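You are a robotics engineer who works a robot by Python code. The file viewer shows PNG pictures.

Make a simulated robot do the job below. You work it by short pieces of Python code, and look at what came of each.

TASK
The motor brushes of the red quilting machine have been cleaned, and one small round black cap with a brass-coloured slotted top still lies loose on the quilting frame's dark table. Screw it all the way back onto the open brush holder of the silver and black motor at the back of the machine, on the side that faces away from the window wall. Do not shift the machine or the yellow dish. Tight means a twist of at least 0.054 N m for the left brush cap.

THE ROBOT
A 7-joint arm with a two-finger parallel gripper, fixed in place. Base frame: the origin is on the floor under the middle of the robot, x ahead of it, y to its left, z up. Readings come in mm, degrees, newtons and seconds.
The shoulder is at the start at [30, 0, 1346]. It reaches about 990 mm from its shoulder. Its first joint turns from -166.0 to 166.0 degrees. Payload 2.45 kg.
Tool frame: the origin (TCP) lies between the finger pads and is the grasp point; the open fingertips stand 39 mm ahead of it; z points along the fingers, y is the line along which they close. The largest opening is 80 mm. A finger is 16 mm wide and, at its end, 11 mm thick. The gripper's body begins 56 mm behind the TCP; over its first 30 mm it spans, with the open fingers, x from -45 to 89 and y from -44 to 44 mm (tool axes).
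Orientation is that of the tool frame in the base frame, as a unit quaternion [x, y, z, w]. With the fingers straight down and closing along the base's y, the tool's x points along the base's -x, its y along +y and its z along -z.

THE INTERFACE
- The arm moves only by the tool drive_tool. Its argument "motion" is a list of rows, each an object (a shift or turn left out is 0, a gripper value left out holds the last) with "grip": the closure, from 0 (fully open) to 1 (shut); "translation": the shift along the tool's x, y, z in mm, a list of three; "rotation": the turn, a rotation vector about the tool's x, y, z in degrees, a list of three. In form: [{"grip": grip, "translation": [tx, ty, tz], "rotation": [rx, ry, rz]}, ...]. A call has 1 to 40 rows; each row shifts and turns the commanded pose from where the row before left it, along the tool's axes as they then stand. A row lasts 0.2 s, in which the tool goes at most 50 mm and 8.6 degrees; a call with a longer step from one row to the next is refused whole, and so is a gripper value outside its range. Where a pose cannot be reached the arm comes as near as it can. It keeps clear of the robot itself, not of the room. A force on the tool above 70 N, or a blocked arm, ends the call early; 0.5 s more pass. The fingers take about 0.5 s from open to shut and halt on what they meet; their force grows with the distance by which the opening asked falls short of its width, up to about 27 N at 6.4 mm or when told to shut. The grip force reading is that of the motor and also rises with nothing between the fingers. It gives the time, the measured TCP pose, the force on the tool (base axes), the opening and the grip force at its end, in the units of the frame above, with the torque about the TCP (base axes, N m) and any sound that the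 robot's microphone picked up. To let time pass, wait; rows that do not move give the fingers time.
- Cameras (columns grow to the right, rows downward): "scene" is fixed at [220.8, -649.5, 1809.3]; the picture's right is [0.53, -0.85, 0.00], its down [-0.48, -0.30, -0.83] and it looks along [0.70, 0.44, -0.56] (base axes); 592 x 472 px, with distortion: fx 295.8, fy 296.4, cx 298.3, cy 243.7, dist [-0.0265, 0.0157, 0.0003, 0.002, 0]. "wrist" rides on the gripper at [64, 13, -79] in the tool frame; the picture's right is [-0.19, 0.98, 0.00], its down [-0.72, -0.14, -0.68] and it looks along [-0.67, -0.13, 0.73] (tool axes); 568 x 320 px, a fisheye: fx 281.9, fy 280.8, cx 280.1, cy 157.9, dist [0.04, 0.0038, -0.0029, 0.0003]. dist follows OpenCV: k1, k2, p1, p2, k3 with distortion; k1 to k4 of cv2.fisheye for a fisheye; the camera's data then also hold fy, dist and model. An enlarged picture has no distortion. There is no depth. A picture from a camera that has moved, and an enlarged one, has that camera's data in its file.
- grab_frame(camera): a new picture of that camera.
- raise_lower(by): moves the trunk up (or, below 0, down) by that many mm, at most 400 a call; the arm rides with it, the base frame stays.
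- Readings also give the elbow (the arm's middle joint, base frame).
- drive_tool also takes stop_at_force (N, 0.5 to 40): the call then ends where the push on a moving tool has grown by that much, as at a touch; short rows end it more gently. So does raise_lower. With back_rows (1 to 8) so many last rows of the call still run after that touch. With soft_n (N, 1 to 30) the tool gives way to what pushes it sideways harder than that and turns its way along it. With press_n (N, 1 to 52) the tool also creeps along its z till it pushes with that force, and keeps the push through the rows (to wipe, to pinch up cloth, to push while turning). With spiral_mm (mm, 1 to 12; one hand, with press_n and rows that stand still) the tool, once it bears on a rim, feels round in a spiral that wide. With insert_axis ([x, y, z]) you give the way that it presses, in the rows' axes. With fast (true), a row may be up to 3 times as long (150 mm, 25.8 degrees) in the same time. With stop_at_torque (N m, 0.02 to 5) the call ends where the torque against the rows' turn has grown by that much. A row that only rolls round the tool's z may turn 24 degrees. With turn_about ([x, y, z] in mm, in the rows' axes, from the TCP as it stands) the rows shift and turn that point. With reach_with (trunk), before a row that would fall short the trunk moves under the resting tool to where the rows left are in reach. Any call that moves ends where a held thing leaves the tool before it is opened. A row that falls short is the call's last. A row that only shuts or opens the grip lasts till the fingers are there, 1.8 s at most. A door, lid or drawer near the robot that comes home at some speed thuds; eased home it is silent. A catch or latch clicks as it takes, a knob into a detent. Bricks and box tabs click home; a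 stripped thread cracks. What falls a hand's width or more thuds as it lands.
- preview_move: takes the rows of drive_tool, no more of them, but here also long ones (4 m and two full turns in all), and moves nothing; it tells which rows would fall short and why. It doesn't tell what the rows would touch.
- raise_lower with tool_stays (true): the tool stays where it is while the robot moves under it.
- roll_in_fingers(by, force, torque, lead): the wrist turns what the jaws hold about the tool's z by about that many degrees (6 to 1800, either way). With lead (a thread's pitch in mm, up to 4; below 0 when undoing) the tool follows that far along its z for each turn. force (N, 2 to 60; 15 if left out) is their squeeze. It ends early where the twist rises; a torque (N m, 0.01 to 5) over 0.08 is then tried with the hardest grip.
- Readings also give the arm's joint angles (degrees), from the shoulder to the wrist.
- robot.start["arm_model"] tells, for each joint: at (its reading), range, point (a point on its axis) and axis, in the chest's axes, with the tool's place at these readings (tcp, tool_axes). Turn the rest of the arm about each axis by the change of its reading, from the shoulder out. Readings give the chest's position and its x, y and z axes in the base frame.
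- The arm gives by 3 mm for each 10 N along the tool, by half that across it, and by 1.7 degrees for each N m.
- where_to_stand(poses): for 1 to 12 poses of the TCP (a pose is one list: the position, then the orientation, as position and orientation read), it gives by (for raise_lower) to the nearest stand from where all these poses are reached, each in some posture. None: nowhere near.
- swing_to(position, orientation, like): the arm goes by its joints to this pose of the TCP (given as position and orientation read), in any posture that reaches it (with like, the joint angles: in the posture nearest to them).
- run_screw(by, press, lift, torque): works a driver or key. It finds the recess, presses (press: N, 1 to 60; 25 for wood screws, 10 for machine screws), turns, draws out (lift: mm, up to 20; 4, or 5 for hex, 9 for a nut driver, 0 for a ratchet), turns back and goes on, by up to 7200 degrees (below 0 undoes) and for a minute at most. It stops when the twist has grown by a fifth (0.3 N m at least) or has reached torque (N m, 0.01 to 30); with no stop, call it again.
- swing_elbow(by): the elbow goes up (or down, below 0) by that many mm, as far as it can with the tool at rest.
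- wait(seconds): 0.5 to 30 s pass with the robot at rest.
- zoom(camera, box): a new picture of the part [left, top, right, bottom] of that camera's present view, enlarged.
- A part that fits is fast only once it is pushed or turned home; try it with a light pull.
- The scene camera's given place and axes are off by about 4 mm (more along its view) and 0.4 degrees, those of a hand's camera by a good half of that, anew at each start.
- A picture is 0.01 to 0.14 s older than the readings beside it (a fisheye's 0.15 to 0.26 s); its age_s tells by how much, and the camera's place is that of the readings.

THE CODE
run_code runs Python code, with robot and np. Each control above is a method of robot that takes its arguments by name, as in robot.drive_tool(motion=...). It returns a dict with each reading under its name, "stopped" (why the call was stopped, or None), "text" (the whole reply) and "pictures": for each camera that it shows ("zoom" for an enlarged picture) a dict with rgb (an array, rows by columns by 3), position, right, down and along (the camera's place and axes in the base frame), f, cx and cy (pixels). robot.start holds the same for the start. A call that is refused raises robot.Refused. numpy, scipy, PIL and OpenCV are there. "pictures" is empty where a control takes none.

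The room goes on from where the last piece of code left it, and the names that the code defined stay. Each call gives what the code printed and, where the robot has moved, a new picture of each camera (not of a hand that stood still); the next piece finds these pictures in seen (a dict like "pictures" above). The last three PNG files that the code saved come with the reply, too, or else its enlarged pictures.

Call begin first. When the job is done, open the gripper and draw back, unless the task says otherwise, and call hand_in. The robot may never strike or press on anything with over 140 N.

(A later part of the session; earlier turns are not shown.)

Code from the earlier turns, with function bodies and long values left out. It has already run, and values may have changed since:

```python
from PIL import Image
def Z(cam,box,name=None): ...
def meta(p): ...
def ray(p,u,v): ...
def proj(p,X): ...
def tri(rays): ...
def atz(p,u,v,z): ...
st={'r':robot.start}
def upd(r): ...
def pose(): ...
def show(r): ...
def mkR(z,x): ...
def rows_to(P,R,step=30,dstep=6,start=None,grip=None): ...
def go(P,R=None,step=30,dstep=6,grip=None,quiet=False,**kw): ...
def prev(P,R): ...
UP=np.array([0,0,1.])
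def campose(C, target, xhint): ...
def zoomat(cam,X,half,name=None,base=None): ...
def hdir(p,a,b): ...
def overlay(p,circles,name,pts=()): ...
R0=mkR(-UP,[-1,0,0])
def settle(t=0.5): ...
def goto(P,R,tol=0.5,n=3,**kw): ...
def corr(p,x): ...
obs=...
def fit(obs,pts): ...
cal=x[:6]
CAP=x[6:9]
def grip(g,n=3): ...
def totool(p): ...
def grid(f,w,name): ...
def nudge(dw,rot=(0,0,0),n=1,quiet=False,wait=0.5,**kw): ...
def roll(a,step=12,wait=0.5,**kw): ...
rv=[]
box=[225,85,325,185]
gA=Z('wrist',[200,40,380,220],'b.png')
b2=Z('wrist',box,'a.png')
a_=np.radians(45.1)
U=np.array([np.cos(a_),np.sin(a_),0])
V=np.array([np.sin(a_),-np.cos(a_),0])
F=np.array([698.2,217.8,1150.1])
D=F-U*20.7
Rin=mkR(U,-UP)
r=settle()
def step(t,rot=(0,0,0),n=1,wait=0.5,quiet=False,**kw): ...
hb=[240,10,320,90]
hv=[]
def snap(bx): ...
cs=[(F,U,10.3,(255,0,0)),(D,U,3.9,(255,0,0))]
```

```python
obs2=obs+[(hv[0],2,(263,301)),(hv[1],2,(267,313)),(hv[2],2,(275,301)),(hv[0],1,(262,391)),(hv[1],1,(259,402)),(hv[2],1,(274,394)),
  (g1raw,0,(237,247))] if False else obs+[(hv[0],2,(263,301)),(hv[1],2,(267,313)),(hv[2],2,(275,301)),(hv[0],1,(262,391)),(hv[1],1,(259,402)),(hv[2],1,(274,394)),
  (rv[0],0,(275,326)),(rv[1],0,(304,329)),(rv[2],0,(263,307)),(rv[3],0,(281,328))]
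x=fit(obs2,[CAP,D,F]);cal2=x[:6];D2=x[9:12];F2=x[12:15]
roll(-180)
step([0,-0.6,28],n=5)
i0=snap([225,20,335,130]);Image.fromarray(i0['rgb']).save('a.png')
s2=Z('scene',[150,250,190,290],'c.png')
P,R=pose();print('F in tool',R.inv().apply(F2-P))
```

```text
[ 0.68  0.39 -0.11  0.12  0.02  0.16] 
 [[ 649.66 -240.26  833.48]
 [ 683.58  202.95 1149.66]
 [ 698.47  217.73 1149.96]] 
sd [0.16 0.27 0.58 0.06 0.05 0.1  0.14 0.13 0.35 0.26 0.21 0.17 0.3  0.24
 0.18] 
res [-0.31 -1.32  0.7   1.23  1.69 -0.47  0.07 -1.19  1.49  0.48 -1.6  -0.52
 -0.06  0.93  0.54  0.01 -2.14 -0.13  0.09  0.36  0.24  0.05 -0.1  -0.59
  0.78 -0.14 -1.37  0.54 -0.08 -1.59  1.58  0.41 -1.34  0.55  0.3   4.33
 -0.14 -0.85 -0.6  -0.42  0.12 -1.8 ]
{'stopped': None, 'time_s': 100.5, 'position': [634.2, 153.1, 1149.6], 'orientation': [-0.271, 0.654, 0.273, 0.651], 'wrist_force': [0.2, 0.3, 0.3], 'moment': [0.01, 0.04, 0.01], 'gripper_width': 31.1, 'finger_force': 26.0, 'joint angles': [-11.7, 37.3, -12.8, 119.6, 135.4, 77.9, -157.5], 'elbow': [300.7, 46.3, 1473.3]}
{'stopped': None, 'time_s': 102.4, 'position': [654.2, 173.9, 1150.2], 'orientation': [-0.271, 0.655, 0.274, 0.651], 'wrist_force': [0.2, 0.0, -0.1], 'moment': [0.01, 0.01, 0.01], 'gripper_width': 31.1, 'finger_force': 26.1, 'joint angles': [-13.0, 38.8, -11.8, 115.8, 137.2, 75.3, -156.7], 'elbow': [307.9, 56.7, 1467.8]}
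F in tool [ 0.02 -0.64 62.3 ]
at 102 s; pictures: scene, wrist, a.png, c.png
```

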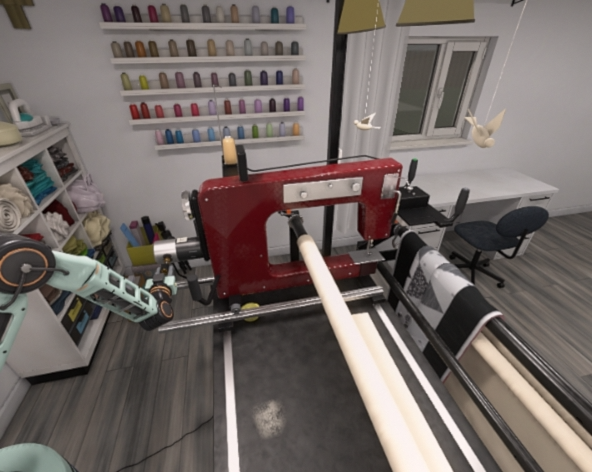

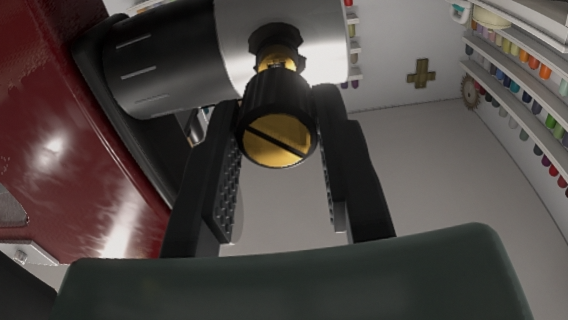

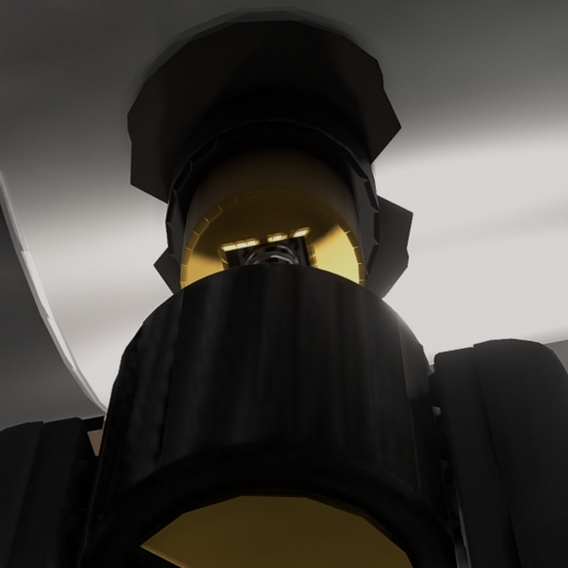

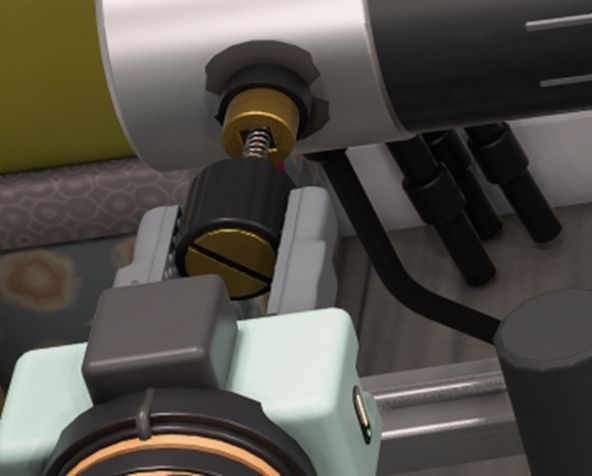

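```python
al=np.array([-0.6697,-0.132,0.7308]);al/=np.linalg.norm(al);ri=np.array([-0.1933,0.9811,0]);ri-=al*(ri@al);ri/=np.linalg.norm(ri);dn=np.cross(al,ri)
def tcam(p):
    q=dict(p);q['position']=np.array([64,13,-79.]);q['right'],q['down'],q['along']=ri,dn,al
    return corr(q,cal2)
def atzt(p,u,v,z):
    o,d=ray(tcam(p),u,v);return o+d*(z-o[2])/d[2]
for z in (-2,-1,0,1): print(z,atzt(b2,298,333,z),np.linalg.norm(atzt(b2,145,237,z)-atzt(b2,438,420,z)))
for c,uv in zip(rv,[(275,326),(304,329),(263,307),(281,328)]): print(atzt(c,*uv,-0.5))
for c,uv in zip(hv,[(263,301),(267,313),(275,301)]): print(atzt(c,*uv,89.5))
print('now',atzt(i0,271,277,62))
ez=np.array([0,0,1.])
c0=atzt(b2,298,333,-0.8)
cs=[(c0,ez,12.2,(255,0,0)),(c0+ez*3,ez,15.5,(0,255,0)),(c0+ez*32,ez,15.5,(0,255,255))]
Image.fromarray(np.hstack([overlay(tcam(c),cs+[(np.array([0,0,62.]),ez,10.4,(255,0,255))],None,[[s2_*8,s*15.55,z] for s in(-1,1) for s2_ in (1,-1) for z in (-20,0,23)]) for c in (gA,i0,b2)])).save('a.png')
```

```text
-2 [ 0.45  0.2  -2.  ] 24.361912878851314
-1 [-0.37  0.03 -1.  ] 24.676881555284243
0 [-1.18 -0.14  0.  ] 24.99185023171716
1 [-2.   -0.32  1.  ] 25.3068189081501
[ 0.11 -1.42 -0.5 ]
[-0.52  0.4  -0.5 ]
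[ 1.83 -1.85 -0.5 ]
[-0.13 -1.07 -0.5 ]
[ 0.32 -0.77 89.5 ]
[-0.91 -0.63 89.5 ]
[ 0.09  0.38 89.5 ]
now [-0.89 -0.47 62.  ]
at 102 s; pictures: a.png
```

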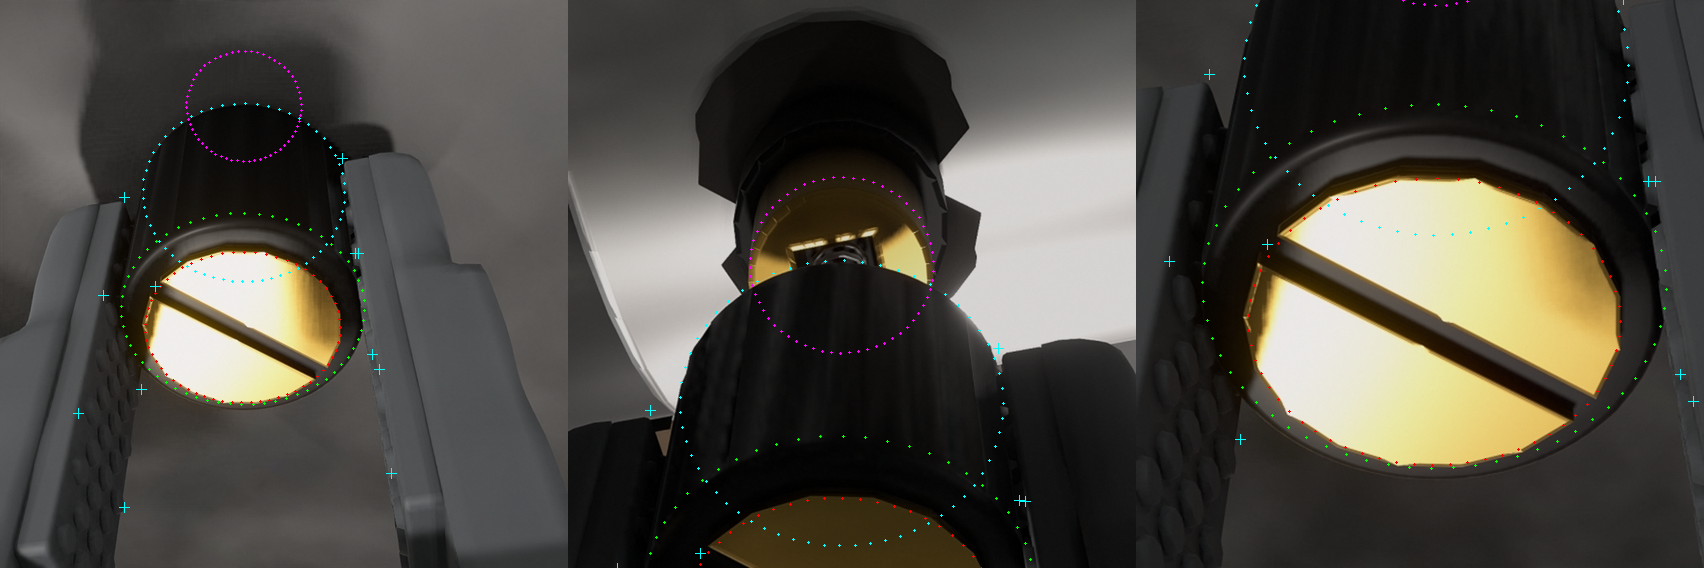

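```python
import re
def mf(r):
    return np.array(r.get('mean force',r['wrist_force']),float)
def log(r=None):
    r=r or st['r'];P,R=pose();d=P-F2;f=mf(r)
    print('U %.1f V %.1f Z %.1f | F(U,V,Z) %.2f %.2f %.2f | M_U %.3f | w %.1f'%(d@U,d@V,d[2],f@U,f@V,f[2],np.array(r['moment'])@U,r['gripper_width']), r.get('sound',''))
log(settle(1.0))
r=step([-0.3,-0.4,8],n=4,stop_at_force=4,quiet=True,wait=1.0);log()
for i in range(5):
    r0=upd(robot.drive_tool(motion=[{'translation':[0,0,1.]}]*4,stop_at_force=4))
    r=settle(1.0);log()
    if r0['stopped']: print(r0['text']);break
i1=snap([225,20,335,130]);Image.fromarray(i1['rgb']).save('a.png')
s2=Z('scene',[150,245,190,285],'c.png')
```

```text
U -62.0 V -0.1 Z 0.7 | F(U,V,Z) 0.11 -0.25 -0.06 | M_U -0.014 | w 31.1 
U -54.9 V 0.9 Z 1.3 | F(U,V,Z) 0.08 0.18 -0.17 | M_U 0.014 | w 31.1 
U -49.5 V 0.5 Z 1.4 | F(U,V,Z) 0.11 -0.11 -0.30 | M_U -0.007 | w 31.1 
U -47.7 V 1.3 Z -0.1 | F(U,V,Z) -0.30 0.01 -0.29 | M_U 0.000 | w 31.1 
U -42.6 V 1.2 Z -0.2 | F(U,V,Z) -0.20 -0.17 -0.19 | M_U -0.007 | w 31.1 
U -38.0 V 0.1 Z -0.1 | F(U,V,Z) 0.12 -0.28 -0.25 | M_U 0.028 | w 31.1 
U -35.6 V 1.7 Z -0.2 | F(U,V,Z) -0.06 -0.07 -0.40 | M_U 0.014 | w 31.1
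at 117 s; pictures: scene, wrist, a.png, c.png
```

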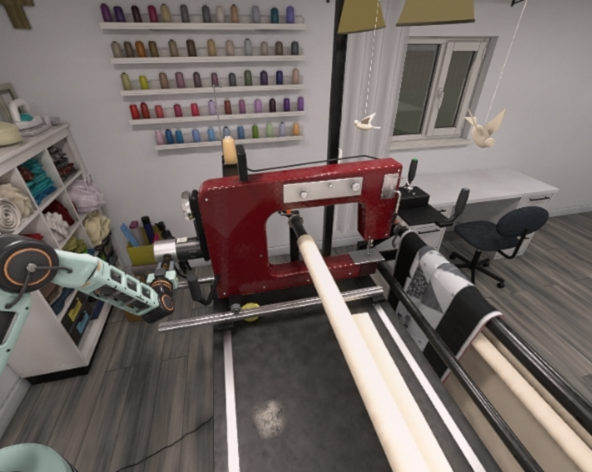

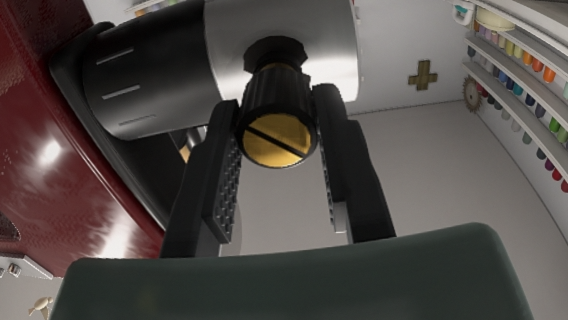

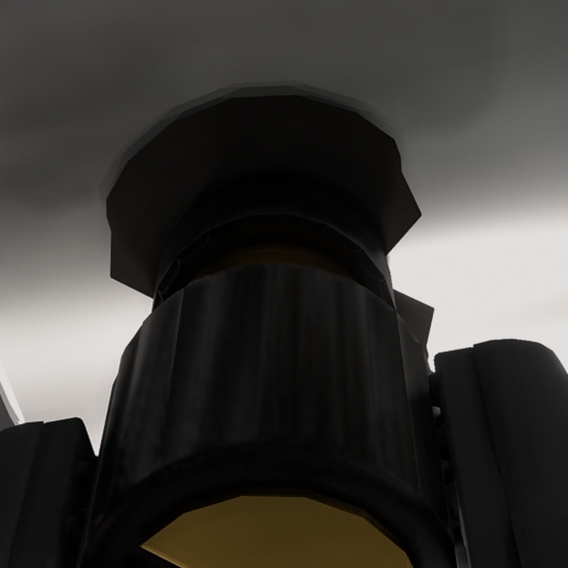

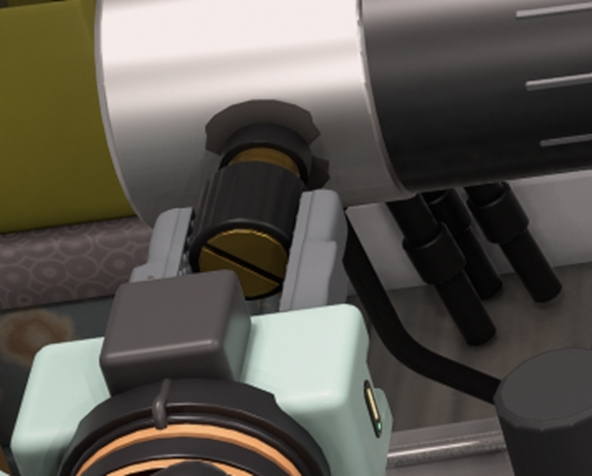

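```python
cs=[(c0+ez*32,ez,15.5,(0,255,255)),(np.array([0,0,34.3+13]),ez,12.6,(255,0,255)),(np.array([0,0,34.3+13]),ez,10.4,(255,0,0))]
def bright(im,g=0.55): return (255*(im/255.)**g).astype(np.uint8)
q=tcam(i1);q['rgb']=bright(q['rgb']);overlay(q,cs,'b.png')
for i in range(7):
    r0=upd(robot.drive_tool(motion=[{'translation':[0,0,0.5]}]*4,stop_at_force=4))
    r=settle(1.0);log()
    if r0['stopped'] or abs(mf(r)@U)>3.5: print(r0['text']);break
i2=snap([225,20,335,130]);Image.fromarray(bright(i2['rgb'])).save('a.png')
s2=Z('scene',[150,245,190,285],'c.png')
```

```text
U -33.9 V 0.7 Z -0.1 | F(U,V,Z) 0.12 0.25 -0.12 | M_U 0.021 | w 31.1 
U -30.8 V 0.6 Z 0.1 | F(U,V,Z) -0.04 0.25 -0.60 | M_U 0.000 | w 31.1 
U -28.0 V -0.7 Z 0.1 | F(U,V,Z) 0.13 -0.06 -0.11 | M_U 0.007 | w 31.1 
U -28.2 V 1.0 Z 0.7 | F(U,V,Z) 0.16 0.01 -0.16 | M_U -0.000 | w 31.1 
U -25.0 V 0.6 Z -0.2 | F(U,V,Z) 0.38 -2.03 -4.10 | M_U 0.028 | w 31.1 
U -24.9 V 0.6 Z -0.2 | F(U,V,Z) -1.15 -2.31 -5.20 | M_U -0.028 | w 31.1 
time_s: 129.0
position: [681.3, 199.7, 1149.8]
orientation: [-0.27, 0.655, 0.273, 0.651]
wrist_force: [-2.1, 1.0, -4.2]
moment: [0.03, 0.0, -0.04]
gripper_width: 31.1
finger_force: 26.6
joint angles: [-14.7, 41.0, -10.8, 110.4, 139.2, 71.6, -155.6]
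elbow: [317.5, 69.0, 1458.2]
joints allow a turn about the tool's z of: [360.0, -50.0]
trunk travel left (down, up): [-204.0, 336.0]
chest position: [0.7, 0.8, 1175.9]
chest axes: [[1.0, 0.0, -0.0003], [-0.0001, 1.0, -0.0002], [0.0003, 0.0002, 1.0]]
stopped in row 4: the force on the tool changed by as much as was asked; the commanded pose now lies on the row's line, as far along as the tool got
at 130 s; pictures: scene, wrist, b.png, a.png, c.png
```

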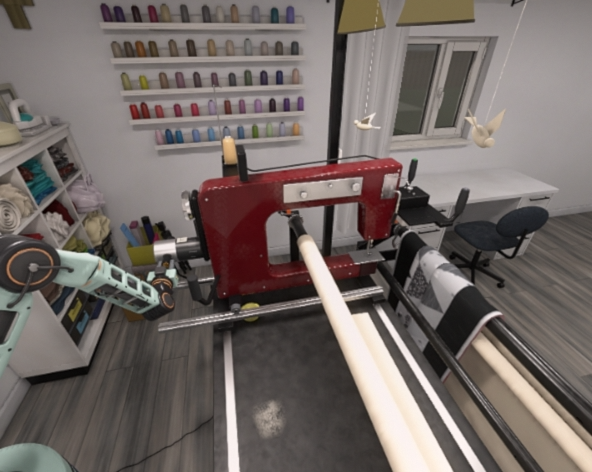

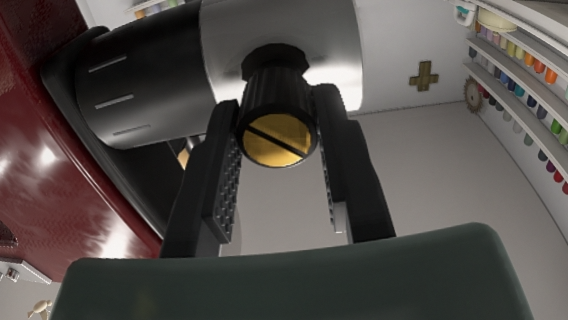

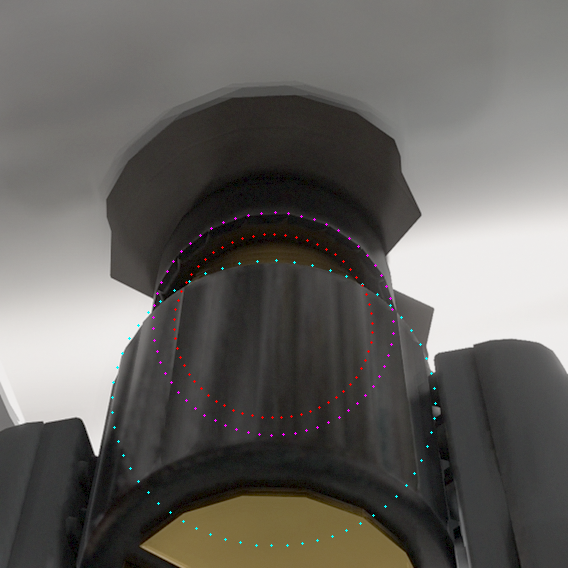

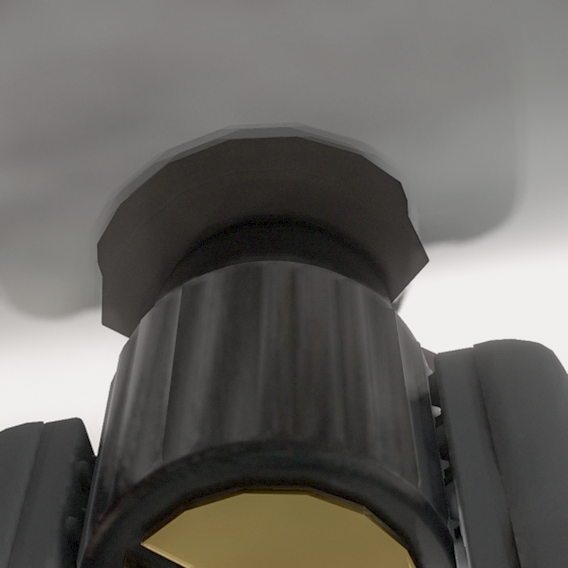

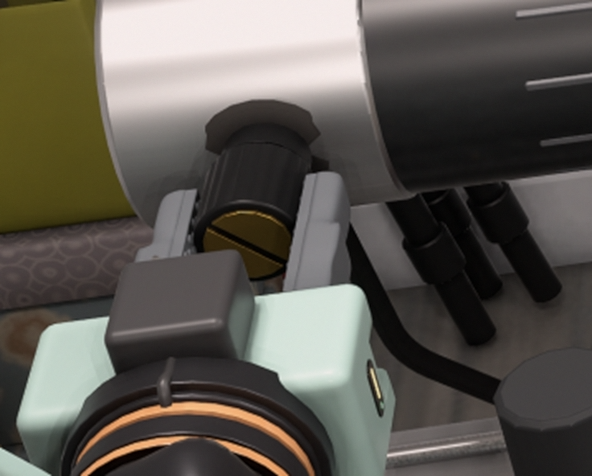

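```python
def relax(k=0.13,fz=None,n=3,tol=1.0):
    for i in range(n):
        r=settle(1.0);log(r)
        R=pose()[1];f=R.inv().apply(mf(r))
        t=np.array([f[0]*k,f[1]*k,0 if fz is None else (f[2]+fz)*0.25])
        if np.hypot(f[0],f[1])<tol and (fz is None or abs(f[2]+fz)<1.0): return r
        t=np.clip(t,-1.5,1.5)
        upd(robot.drive_tool(motion=[{'translation':t.tolist()},{}]))
    r=settle(1.0);log(r);return r
relax()
for i in range(4):
    r0=upd(robot.drive_tool(motion=[{'translation':[0,0,0.25]}]*3,stop_at_force=5))
    r=settle(1.0);log()
    if r0['stopped'] or abs(mf(r)@U)>4: print(r0['text']);break
i3=snap([225,20,335,130]);Image.fromarray(bright(i3['rgb'])).save('a.png')
```

```text
U -24.9 V 0.6 Z -0.2 | F(U,V,Z) -1.23 -2.19 -5.91 | M_U 0.007 | w 31.1 
U -24.9 V 0.6 Z -0.2 | F(U,V,Z) -1.20 -1.57 -3.05 | M_U 0.000 | w 31.1 
U -24.9 V 0.6 Z -0.2 | F(U,V,Z) -1.40 -1.28 -2.74 | M_U 0.014 | w 31.1 
U -24.9 V 0.6 Z -0.3 | F(U,V,Z) -0.53 -1.40 1.02 | M_U 0.007 | w 31.1 
U -24.8 V 0.5 Z -0.3 | F(U,V,Z) -0.58 2.05 2.42 | M_U -0.035 | w 31.1 
U -24.8 V 0.5 Z -0.3 | F(U,V,Z) -3.18 1.40 4.50 | M_U 0.007 | w 31.1 
U -24.8 V 0.5 Z -0.3 | F(U,V,Z) -5.21 0.38 1.89 | M_U 0.014 | w 31.1 
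time_s: 140.2
position: [681.3, 199.8, 1149.7]
orientation: [-0.27, 0.654, 0.273, 0.652]
wrist_force: [-3.3, -3.6, 1.8]
moment: [0.03, -0.01, -0.06]
gripper_width: 31.1
finger_force: 25.8
joint angles: [-14.8, 41.1, -10.7, 110.3, 139.4, 71.6, -155.6]
elbow: [318.1, 69.4, 1454.8]
joints allow a turn about the tool's z of: [360.0, -50.0]
trunk travel left (down, up): [-204.0, 336.0]
chest position: [0.3, 0.2, 1175.9]
chest axes: [[1.0, 0.0, 0.0001], [0.0, 1.0, 0.0004], [-0.0001, -0.0004, 1.0]]
at 141 s; pictures: scene, wrist, a.png
```

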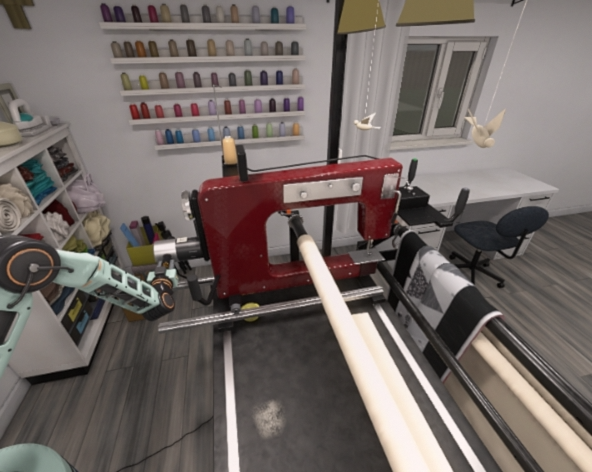

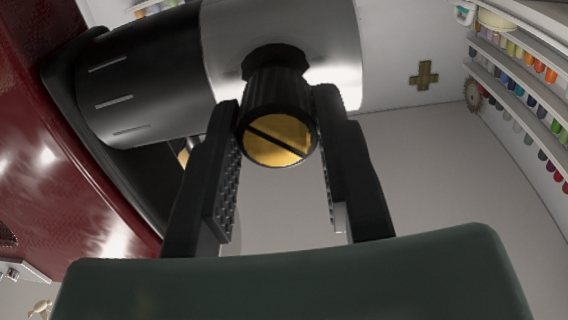

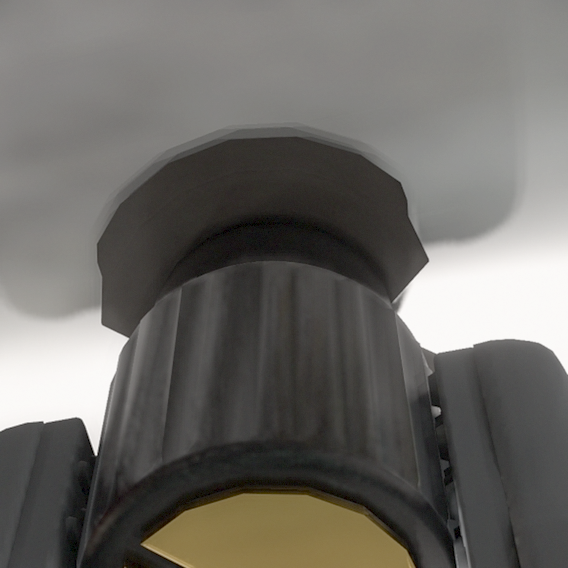

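```python
def tq(n=12):
    m=[];f=[]
    for i in range(n):
        r=upd(robot.wait(seconds=0.5));m.append(np.array(r['moment'])@U);f.append(mf(r))
    f=np.mean(f,0)
    print('  twist about U: %.4f +- %.4f ; F %.2f %.2f %.2f'%(np.mean(m),np.std(m)/n**.5,f@U,f@V,f[2]));return np.mean(m)
def rollang():
    x=pose()[1].apply([1,0,0]);return np.degrees(np.arctan2(-x@V,-x[2]))
tq(8)
for i in range(3):
    r0=upd(robot.drive_tool(motion=[{'rotation':[0,0,3],'translation':[0,0,0.01]}]*10,stop_at_torque=0.08))
    r=settle(1.0);print('roll %.1f'%rollang(),end=' ');log();tq(6)
    if r0['stopped']: print(r0['text']);break
print(r0['text'])
i4=snap([225,20,335,130]);Image.fromarray(bright(i4['rgb'])).save('a.png')
s2=Z('scene',[150,245,190,285],'c.png')
```

```text
twist about U: -0.0010 +- 0.0080 ; F -5.17 0.70 2.31
roll 29.9 U -24.7 V 0.2 Z -0.3 | F(U,V,Z) -3.19 2.48 1.93 | M_U -0.014 | w 31.1 
  twist about U: -0.0046 +- 0.0097 ; F -3.18 2.17 1.76
roll 60.0 U -24.8 V 0.7 Z 0.7 | F(U,V,Z) -2.77 0.20 1.81 | M_U 0.014 | w 31.1 
  twist about U: -0.0035 +- 0.0055 ; F -3.02 0.04 1.59
roll 90.1 U -24.6 V 0.7 Z 1.0 | F(U,V,Z) -5.34 -1.01 3.81 | M_U -0.014 | w 31.1 
  twist about U: 0.0009 +- 0.0110 ; F -5.27 -0.79 3.73
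time_s: 160.7
position: [681.6, 199.8, 1151.0]
orientation: [0.269, 0.654, 0.653, 0.27]
wrist_force: [-5.0, -3.7, 4.3]
moment: [0.12, -0.11, -0.01]
gripper_width: 31.1
finger_force: 26.7
joint angles: [0.8, 41.0, 9.1, 110.2, 135.9, 64.3, -74.8]
elbow: [327.2, 1.5, 1456.6]
joints allow a turn about the tool's z of: [330.0, -140.0]
trunk travel left (down, up): [-204.0, 336.0]
chest position: [0.5, -0.8, 1175.2]
chest axes: [[1.0, 0.0, 0.0003], [0.0, 1.0, 0.0003], [-0.0003, -0.0003, 1.0]]
at 165 s; pictures: scene, wrist, a.png, c.png
```

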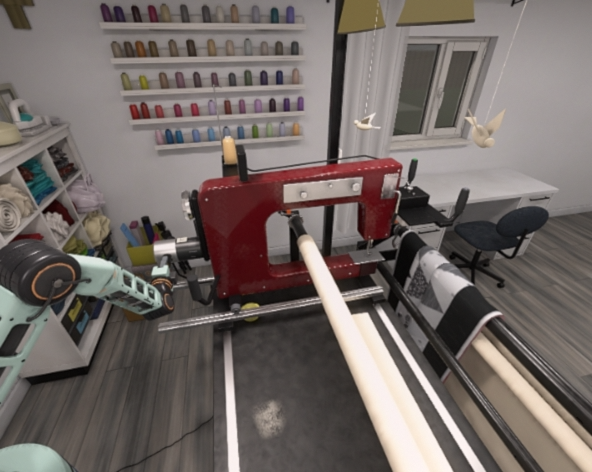

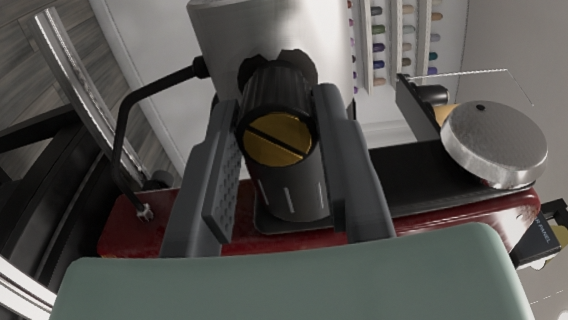

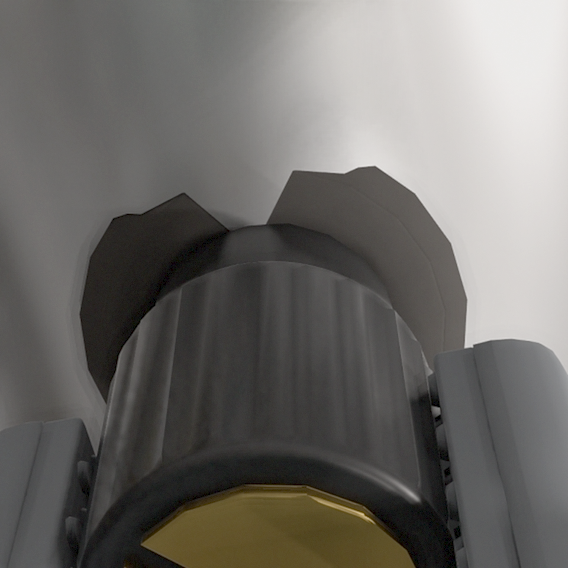

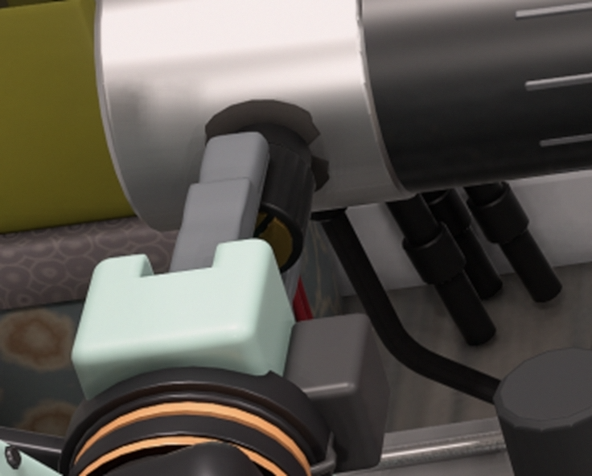

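```python
for i in range(3):
    r0=upd(robot.drive_tool(motion=[{'rotation':[0,0,3],'translation':[0,0,0.01]}]*10,stop_at_torque=0.07))
    r=settle(1.0);print('roll %.1f'%rollang(),end=' ');log();tq(6)
    if r0['stopped']: print(r0['text']);break
i5=snap([225,20,335,130])
print('pull test')
for i in range(5):
    r0=upd(robot.drive_tool(motion=[{'translation':[0,0,-0.25]}]*3))
    r=settle(1.0);log()
    if mf(r)@U>3: break
i6=snap([225,20,335,130]);Image.fromarray(bright(np.hstack([i5['rgb'],i6['rgb']]))).save('a.png')
s2=Z('scene',[150,245,190,285],'c.png')
```

```text
roll 120.1 U -24.5 V 0.7 Z 1.2 | F(U,V,Z) -3.21 1.94 3.66 | M_U -0.014 | w 31.1 
  twist about U: -0.0155 +- 0.0059 ; F -3.17 1.91 3.38
roll 150.1 U -24.5 V 0.5 Z 0.9 | F(U,V,Z) -3.21 1.46 3.96 | M_U -0.028 | w 31.1 
  twist about U: -0.0060 +- 0.0103 ; F -3.04 1.57 4.26
roll 179.9 U -24.5 V 0.7 Z 0.9 | F(U,V,Z) -3.31 1.68 6.50 | M_U 0.014 | w 31.1 
  twist about U: -0.0107 +- 0.0046 ; F -3.00 1.66 6.33
pull test
U -24.5 V 0.7 Z 0.9 | F(U,V,Z) -0.98 0.73 6.10 | M_U -0.043 | w 31.1 
U -24.5 V 0.7 Z 0.9 | F(U,V,Z) -1.01 0.73 4.01 | M_U -0.000 | w 31.1 
U -24.5 V 0.7 Z 0.9 | F(U,V,Z) 1.21 1.14 3.83 | M_U 0.021 | w 31.1 
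U -24.5 V 0.7 Z 0.9 | F(U,V,Z) 1.28 1.46 4.21 | M_U -0.014 | w 31.1 
U -24.8 V 0.6 Z 0.9 | F(U,V,Z) 2.89 2.05 3.92 | M_U -0.007 | w 31.1
at 193 s; pictures: scene, wrist, a.png, c.png
```

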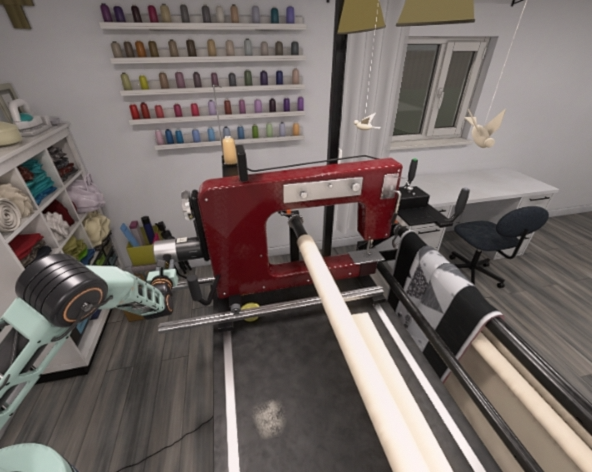

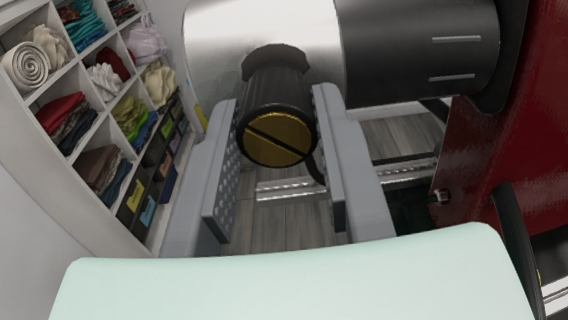

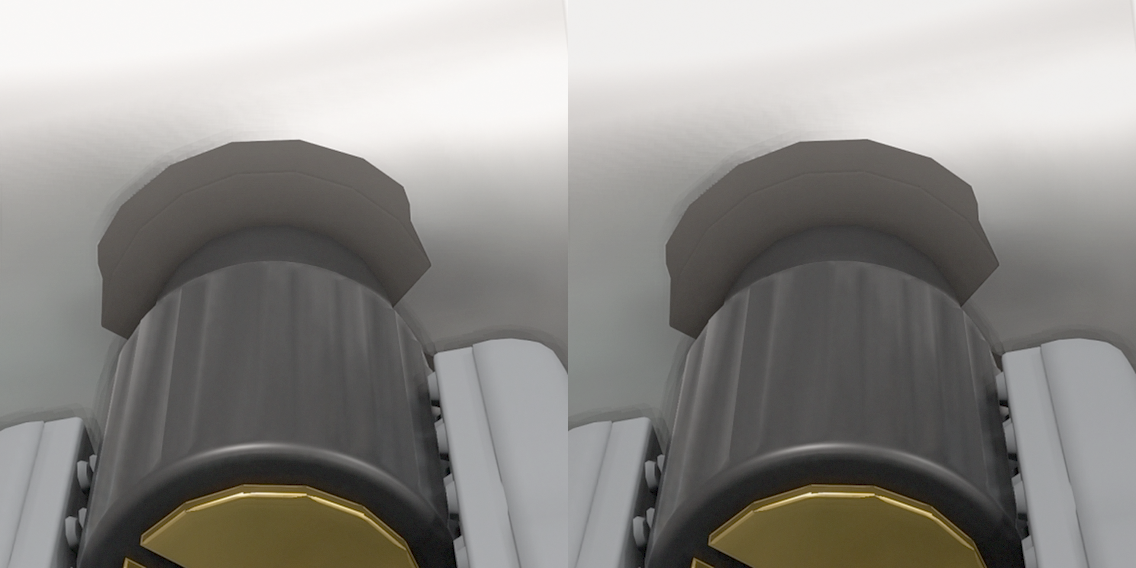

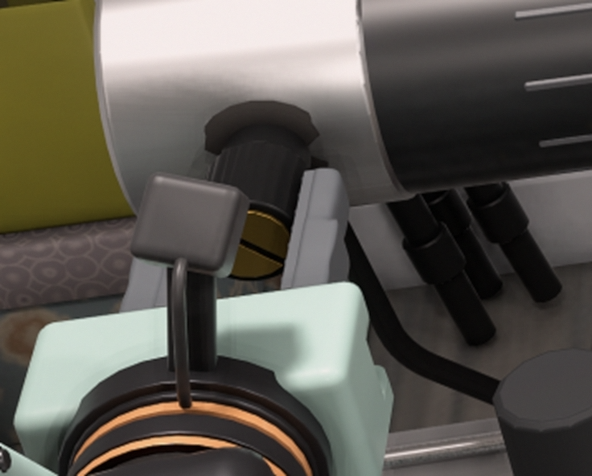

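```python
relax(fz=0,n=2,tol=1.5)
grip(0.49);settle()
j0=snap(box)
roll(-180,step=15)
j1=snap(box)
Image.fromarray(bright(np.hstack([j0['rgb'],j1['rgb']]))).save('a.png')
s2=Z('scene',[150,245,190,285],'c.png');log()
```

```text
U -24.8 V 0.6 Z 0.9 | F(U,V,Z) 2.99 1.71 4.32 | M_U 0.028 | w 31.1 
U -24.8 V 0.6 Z 0.9 | F(U,V,Z) 1.46 1.30 4.06 | M_U -0.007 | w 31.1 
U -24.8 V 0.6 Z 1.0 | F(U,V,Z) -0.53 0.01 1.82 | M_U -0.007 | w 31.1 
{'stopped': None, 'time_s': 198.3, 'position': [681.1, 199.6, 1149.9], 'orientation': [0.654, 0.268, 0.653, -0.273], 'wrist_force': [-0.7, -0.3, 0.6], 'moment': [0.01, 0.01, 0.01], 'gripper_width': 40.6, 'finger_force': 0.0, 'joint angles': [16.9, 44.9, 29.8, 110.4, 133.3, 55.6, 5.4], 'elbow': [330.4, -70.7, 1436.1]}
{'stopped': None, 'time_s': 202.4, 'position': [681.5, 200.2, 1148.7], 'orientation': [-0.271, 0.652, 0.271, 0.654], 'wrist_force': [0.6, -0.5, 0.1], 'moment': [0.0, 0.04, 0.01], 'gripper_width': 40.6, 'finger_force': 0.2, 'joint angles': [-15.5, 41.3, -11.7, 110.3, 139.7, 72.2, -155.6], 'elbow': [319.2, 73.1, 1450.4]}
U -24.4 V 0.4 Z -1.3 | F(U,V,Z) -0.00 0.14 -0.03 | M_U 0.028 | w 40.6
at 202 s; pictures: scene, wrist, a.png, c.png
```

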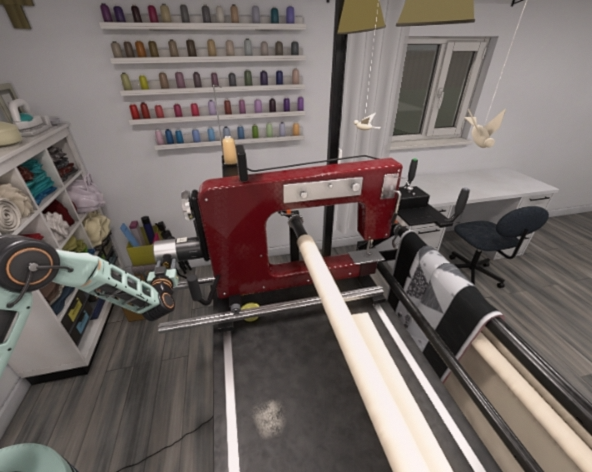

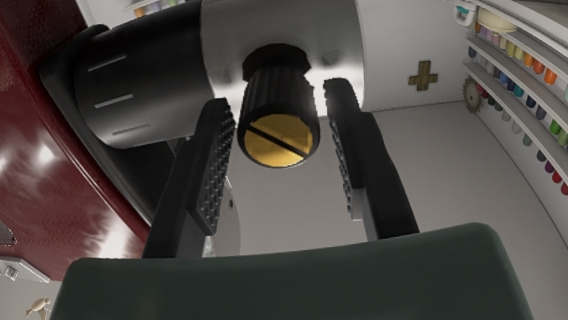

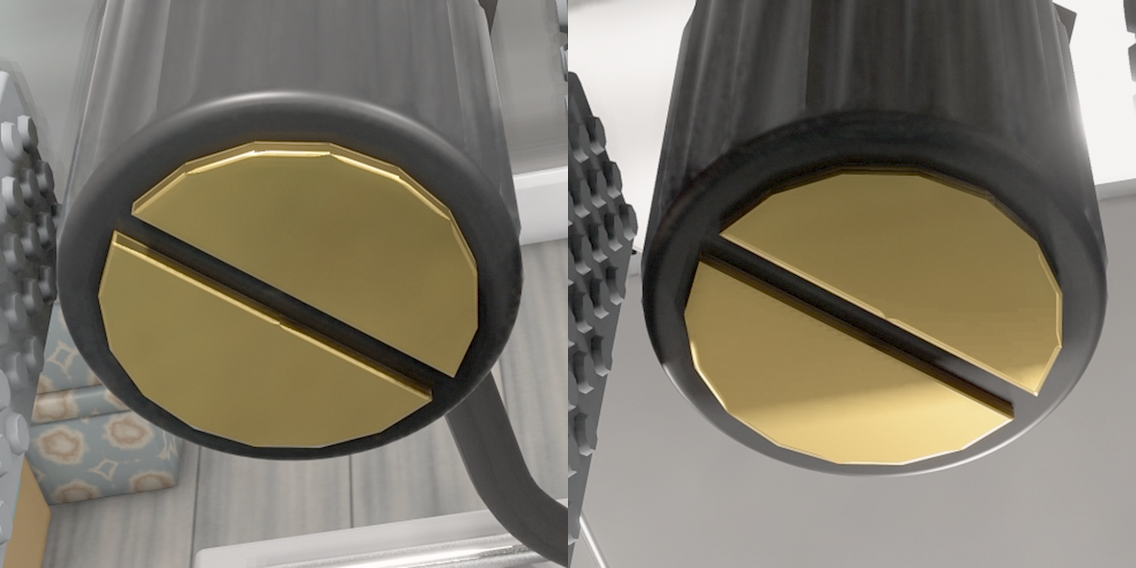

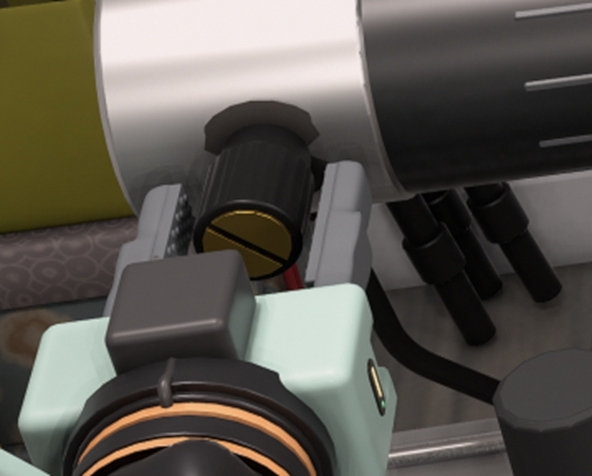

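```python
step([-0.6,0.35,0],quiet=True)
grip(0.643);settle()
k0=snap(box)
def stroke(n=6,tstop=0.05,rate=3,per=10):
    for i in range(n):
        r0=upd(robot.drive_tool(motion=[{'rotation':[0,0,rate],'translation':[0,0,rate/360.]}]*per,stop_at_torque=tstop))
        r=settle(0.5);print('roll %.1f ff %.1f'%(rollang(),r['finger_force']),end=' ');log();m=tq(6)
        extra=[l for l in r0['text'].split('\n') if 'sound' in l or 'hear' in l]
        if extra: print(extra)
        if r0['stopped'] or m<-0.045: print(r0['text']);return True
    return False
stroke()
k1=snap(box)
Image.fromarray(bright(np.hstack([k0['rgb'],k1['rgb']]))).save('a.png')
s2=Z('scene',[150,245,190,285],'c.png')
```

```text
{'stopped': None, 'time_s': 205.0, 'position': [682.2, 200.9, 1150.6], 'orientation': [-0.271, 0.652, 0.272, 0.654], 'wrist_force': [0.8, 0.8, 1.9], 'moment': [0.05, -0.04, -0.13], 'gripper_width': 30.7, 'finger_force': 8.1, 'joint angles': [-15.6, 41.1, -11.7, 110.3, 139.7, 72.2, -155.5], 'elbow': [317.6, 70.4, 1456.4]}
roll 30.3 ff 8.0 U -23.3 V 0.7 Z 0.4 | F(U,V,Z) 1.66 0.26 2.26 | M_U 0.007 | w 30.7 
  twist about U: -0.0002 +- 0.0090 ; F 1.80 0.25 2.19
roll 60.2 ff 7.3 U -24.0 V 1.1 Z 0.6 | F(U,V,Z) 2.35 2.19 2.18 | M_U 0.014 | w 30.7 
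  twist about U: -0.0023 +- 0.0084 ; F 1.85 2.50 2.51
roll 90.0 ff 8.0 U -24.0 V 0.9 Z 0.3 | F(U,V,Z) 1.34 2.22 -0.20 | M_U -0.057 | w 30.7 
  twist about U: -0.0200 +- 0.0045 ; F 1.39 2.27 0.02
roll 120.4 ff 7.9 U -23.8 V 0.8 Z 0.2 | F(U,V,Z) 0.72 -0.57 -0.67 | M_U 0.014 | w 30.7 
  twist about U: -0.0153 +- 0.0106 ; F 0.71 -0.91 -0.45
roll 150.1 ff 8.2 U -23.9 V 0.6 Z 0.2 | F(U,V,Z) 2.90 -0.91 -0.46 | M_U 0.000 | w 30.7 
  twist about U: -0.0071 +- 0.0062 ; F 2.85 -0.79 -0.46
roll -179.6 ff 8.0 U -24.3 V -1.5 Z -0.3 | F(U,V,Z) 2.93 -0.66 -0.32 | M_U 0.007 | w 30.7 
  twist about U: 0.0225 +- 0.0061 ; F 3.00 -0.36 -0.03
at 243 s; pictures: scene, wrist, a.png, c.png
```

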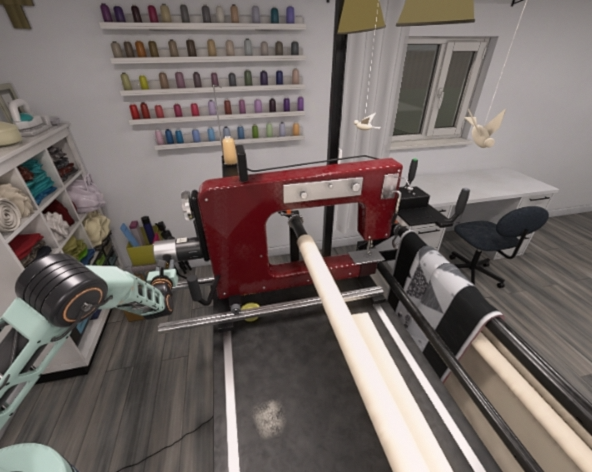

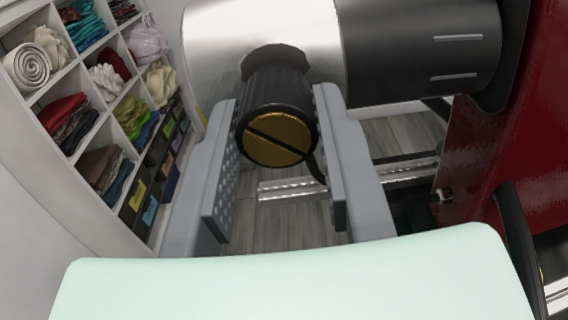

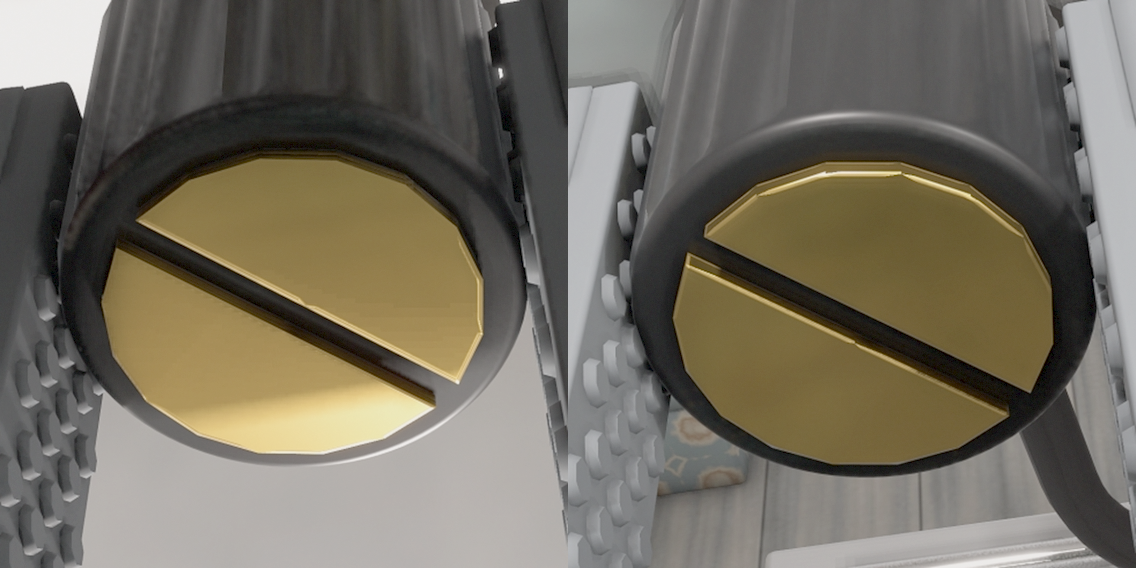

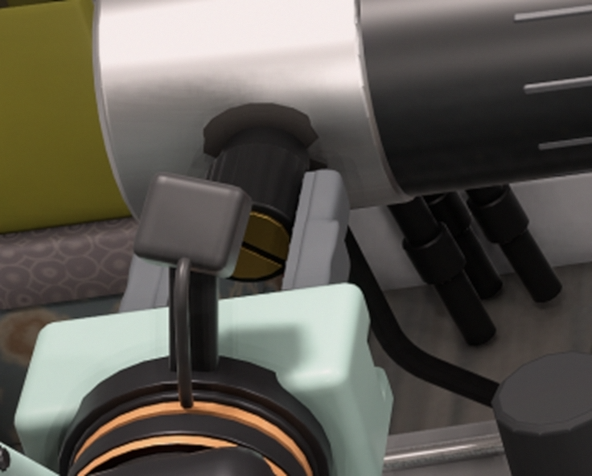

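```python
def regrip(g=0.643,adv=0.5):
    grip(0.49)
    roll(-(rollang()%360 if rollang()%360<300 else 0),step=15)
    step([0,0,adv],quiet=True)
    grip(g);settle()
regrip()
k0=snap(box)
done=stroke()
k1=snap(box)
Image.fromarray(bright(np.hstack([k0['rgb'],k1['rgb']]))).save('a.png')
s2=Z('scene',[150,245,190,285],'c.png')
```

```text
{'stopped': None, 'time_s': 244.3, 'position': [680.0, 199.9, 1150.3], 'orientation': [0.654, 0.269, 0.652, -0.272], 'wrist_force': [0.7, -0.1, -0.2], 'moment': [0.02, -0.02, -0.02], 'gripper_width': 40.5, 'finger_force': 0.0, 'joint angles': [17.0, 44.5, 29.8, 110.6, 133.2, 55.5, 5.7], 'elbow': [331.4, -72.2, 1440.7]}
{'stopped': None, 'time_s': 248.0, 'position': [681.9, 199.1, 1149.4], 'orientation': [-0.272, 0.653, 0.272, 0.652], 'wrist_force': [-0.2, 0.4, -0.8], 'moment': [-0.02, 0.01, 0.0], 'gripper_width': 40.5, 'finger_force': 0.1, 'joint angles': [-15.4, 41.1, -11.7, 110.3, 139.3, 72.1, -155.4], 'elbow': [317.9, 70.3, 1456.5]}
{'stopped': None, 'time_s': 250.1, 'position': [680.5, 201.2, 1150.6], 'orientation': [-0.272, 0.654, 0.273, 0.652], 'wrist_force': [-0.9, 2.2, -0.3], 'moment': [0.01, -0.03, 0.05], 'gripper_width': 30.8, 'finger_force': 5.3, 'joint angles': [-15.4, 41.1, -11.7, 110.3, 139.3, 72.1, -155.4], 'elbow': [314.6, 70.6, 1455.9]}
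roll 29.6 ff 5.8 U -24.2 V -0.8 Z 0.7 | F(U,V,Z) -0.81 -1.59 0.39 | M_U -0.007 | w 30.8 
  twist about U: -0.0035 +- 0.0060 ; F -0.95 -1.41 0.03
roll 59.8 ff 7.5 U -23.8 V -0.9 Z 0.7 | F(U,V,Z) -1.21 -1.11 -0.30 | M_U 0.007 | w 30.8 
  twist about U: 0.0143 +- 0.0041 ; F -0.85 -0.98 -0.06
roll 90.0 ff 8.0 U -23.5 V -0.1 Z 0.1 | F(U,V,Z) -0.61 -0.96 0.18 | M_U 0.014 | w 30.8 
  twist about U: 0.0000 +- 0.0071 ; F -0.91 -1.20 0.20
roll 119.7 ff 7.8 U -23.2 V -0.1 Z 0.1 | F(U,V,Z) 1.51 -0.33 -0.20 | M_U 0.014 | w 30.8 
  twist about U: 0.0201 +- 0.0054 ; F 1.54 -0.11 -0.02
roll 149.5 ff 7.3 U -23.1 V -0.1 Z 0.1 | F(U,V,Z) 1.75 -0.38 -0.16 | M_U 0.021 | w 30.8 
  twist about U: 0.0071 +- 0.0103 ; F 1.46 -0.19 0.12
roll 163.7 ff 7.6 U -23.1 V -0.1 Z 0.2 | F(U,V,Z) 1.51 -0.27 -0.07 | M_U 0.050 | w 30.8 
  twist about U: 0.0366 +- 0.0039 ; F 1.33 -0.19 0.07
time_s: 283.0
position: [682.1, 201.5, 1150.2]
orientation: [0.608, 0.362, 0.684, -0.176]
wrist_force: [0.8, 1.2, 0.9]
moment: [0.07, 0.04, -0.01]
gripper_width: 30.8
finger_force: 6.9
joint angles: [13.7, 43.7, 25.7, 110.3, 133.5, 57.1, -8.8]
elbow: [331.8, -53.7, 1446.2]
joints allow a turn about the tool's z of: [260.0, -220.0]
trunk travel left (down, up): [-205.0, 335.0]
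chest position: [1.2, 0.0, 1176.5]
chest axes: [[1.0, 0.0, -0.0005], [0.0, 1.0, -0.0002], [0.0005, 0.0002, 1.0]]
stopped in row 6: the torque grew by the amount asked; the commanded pose is now the measured one
at 287 s; pictures: scene, wrist, a.png, c.png
```

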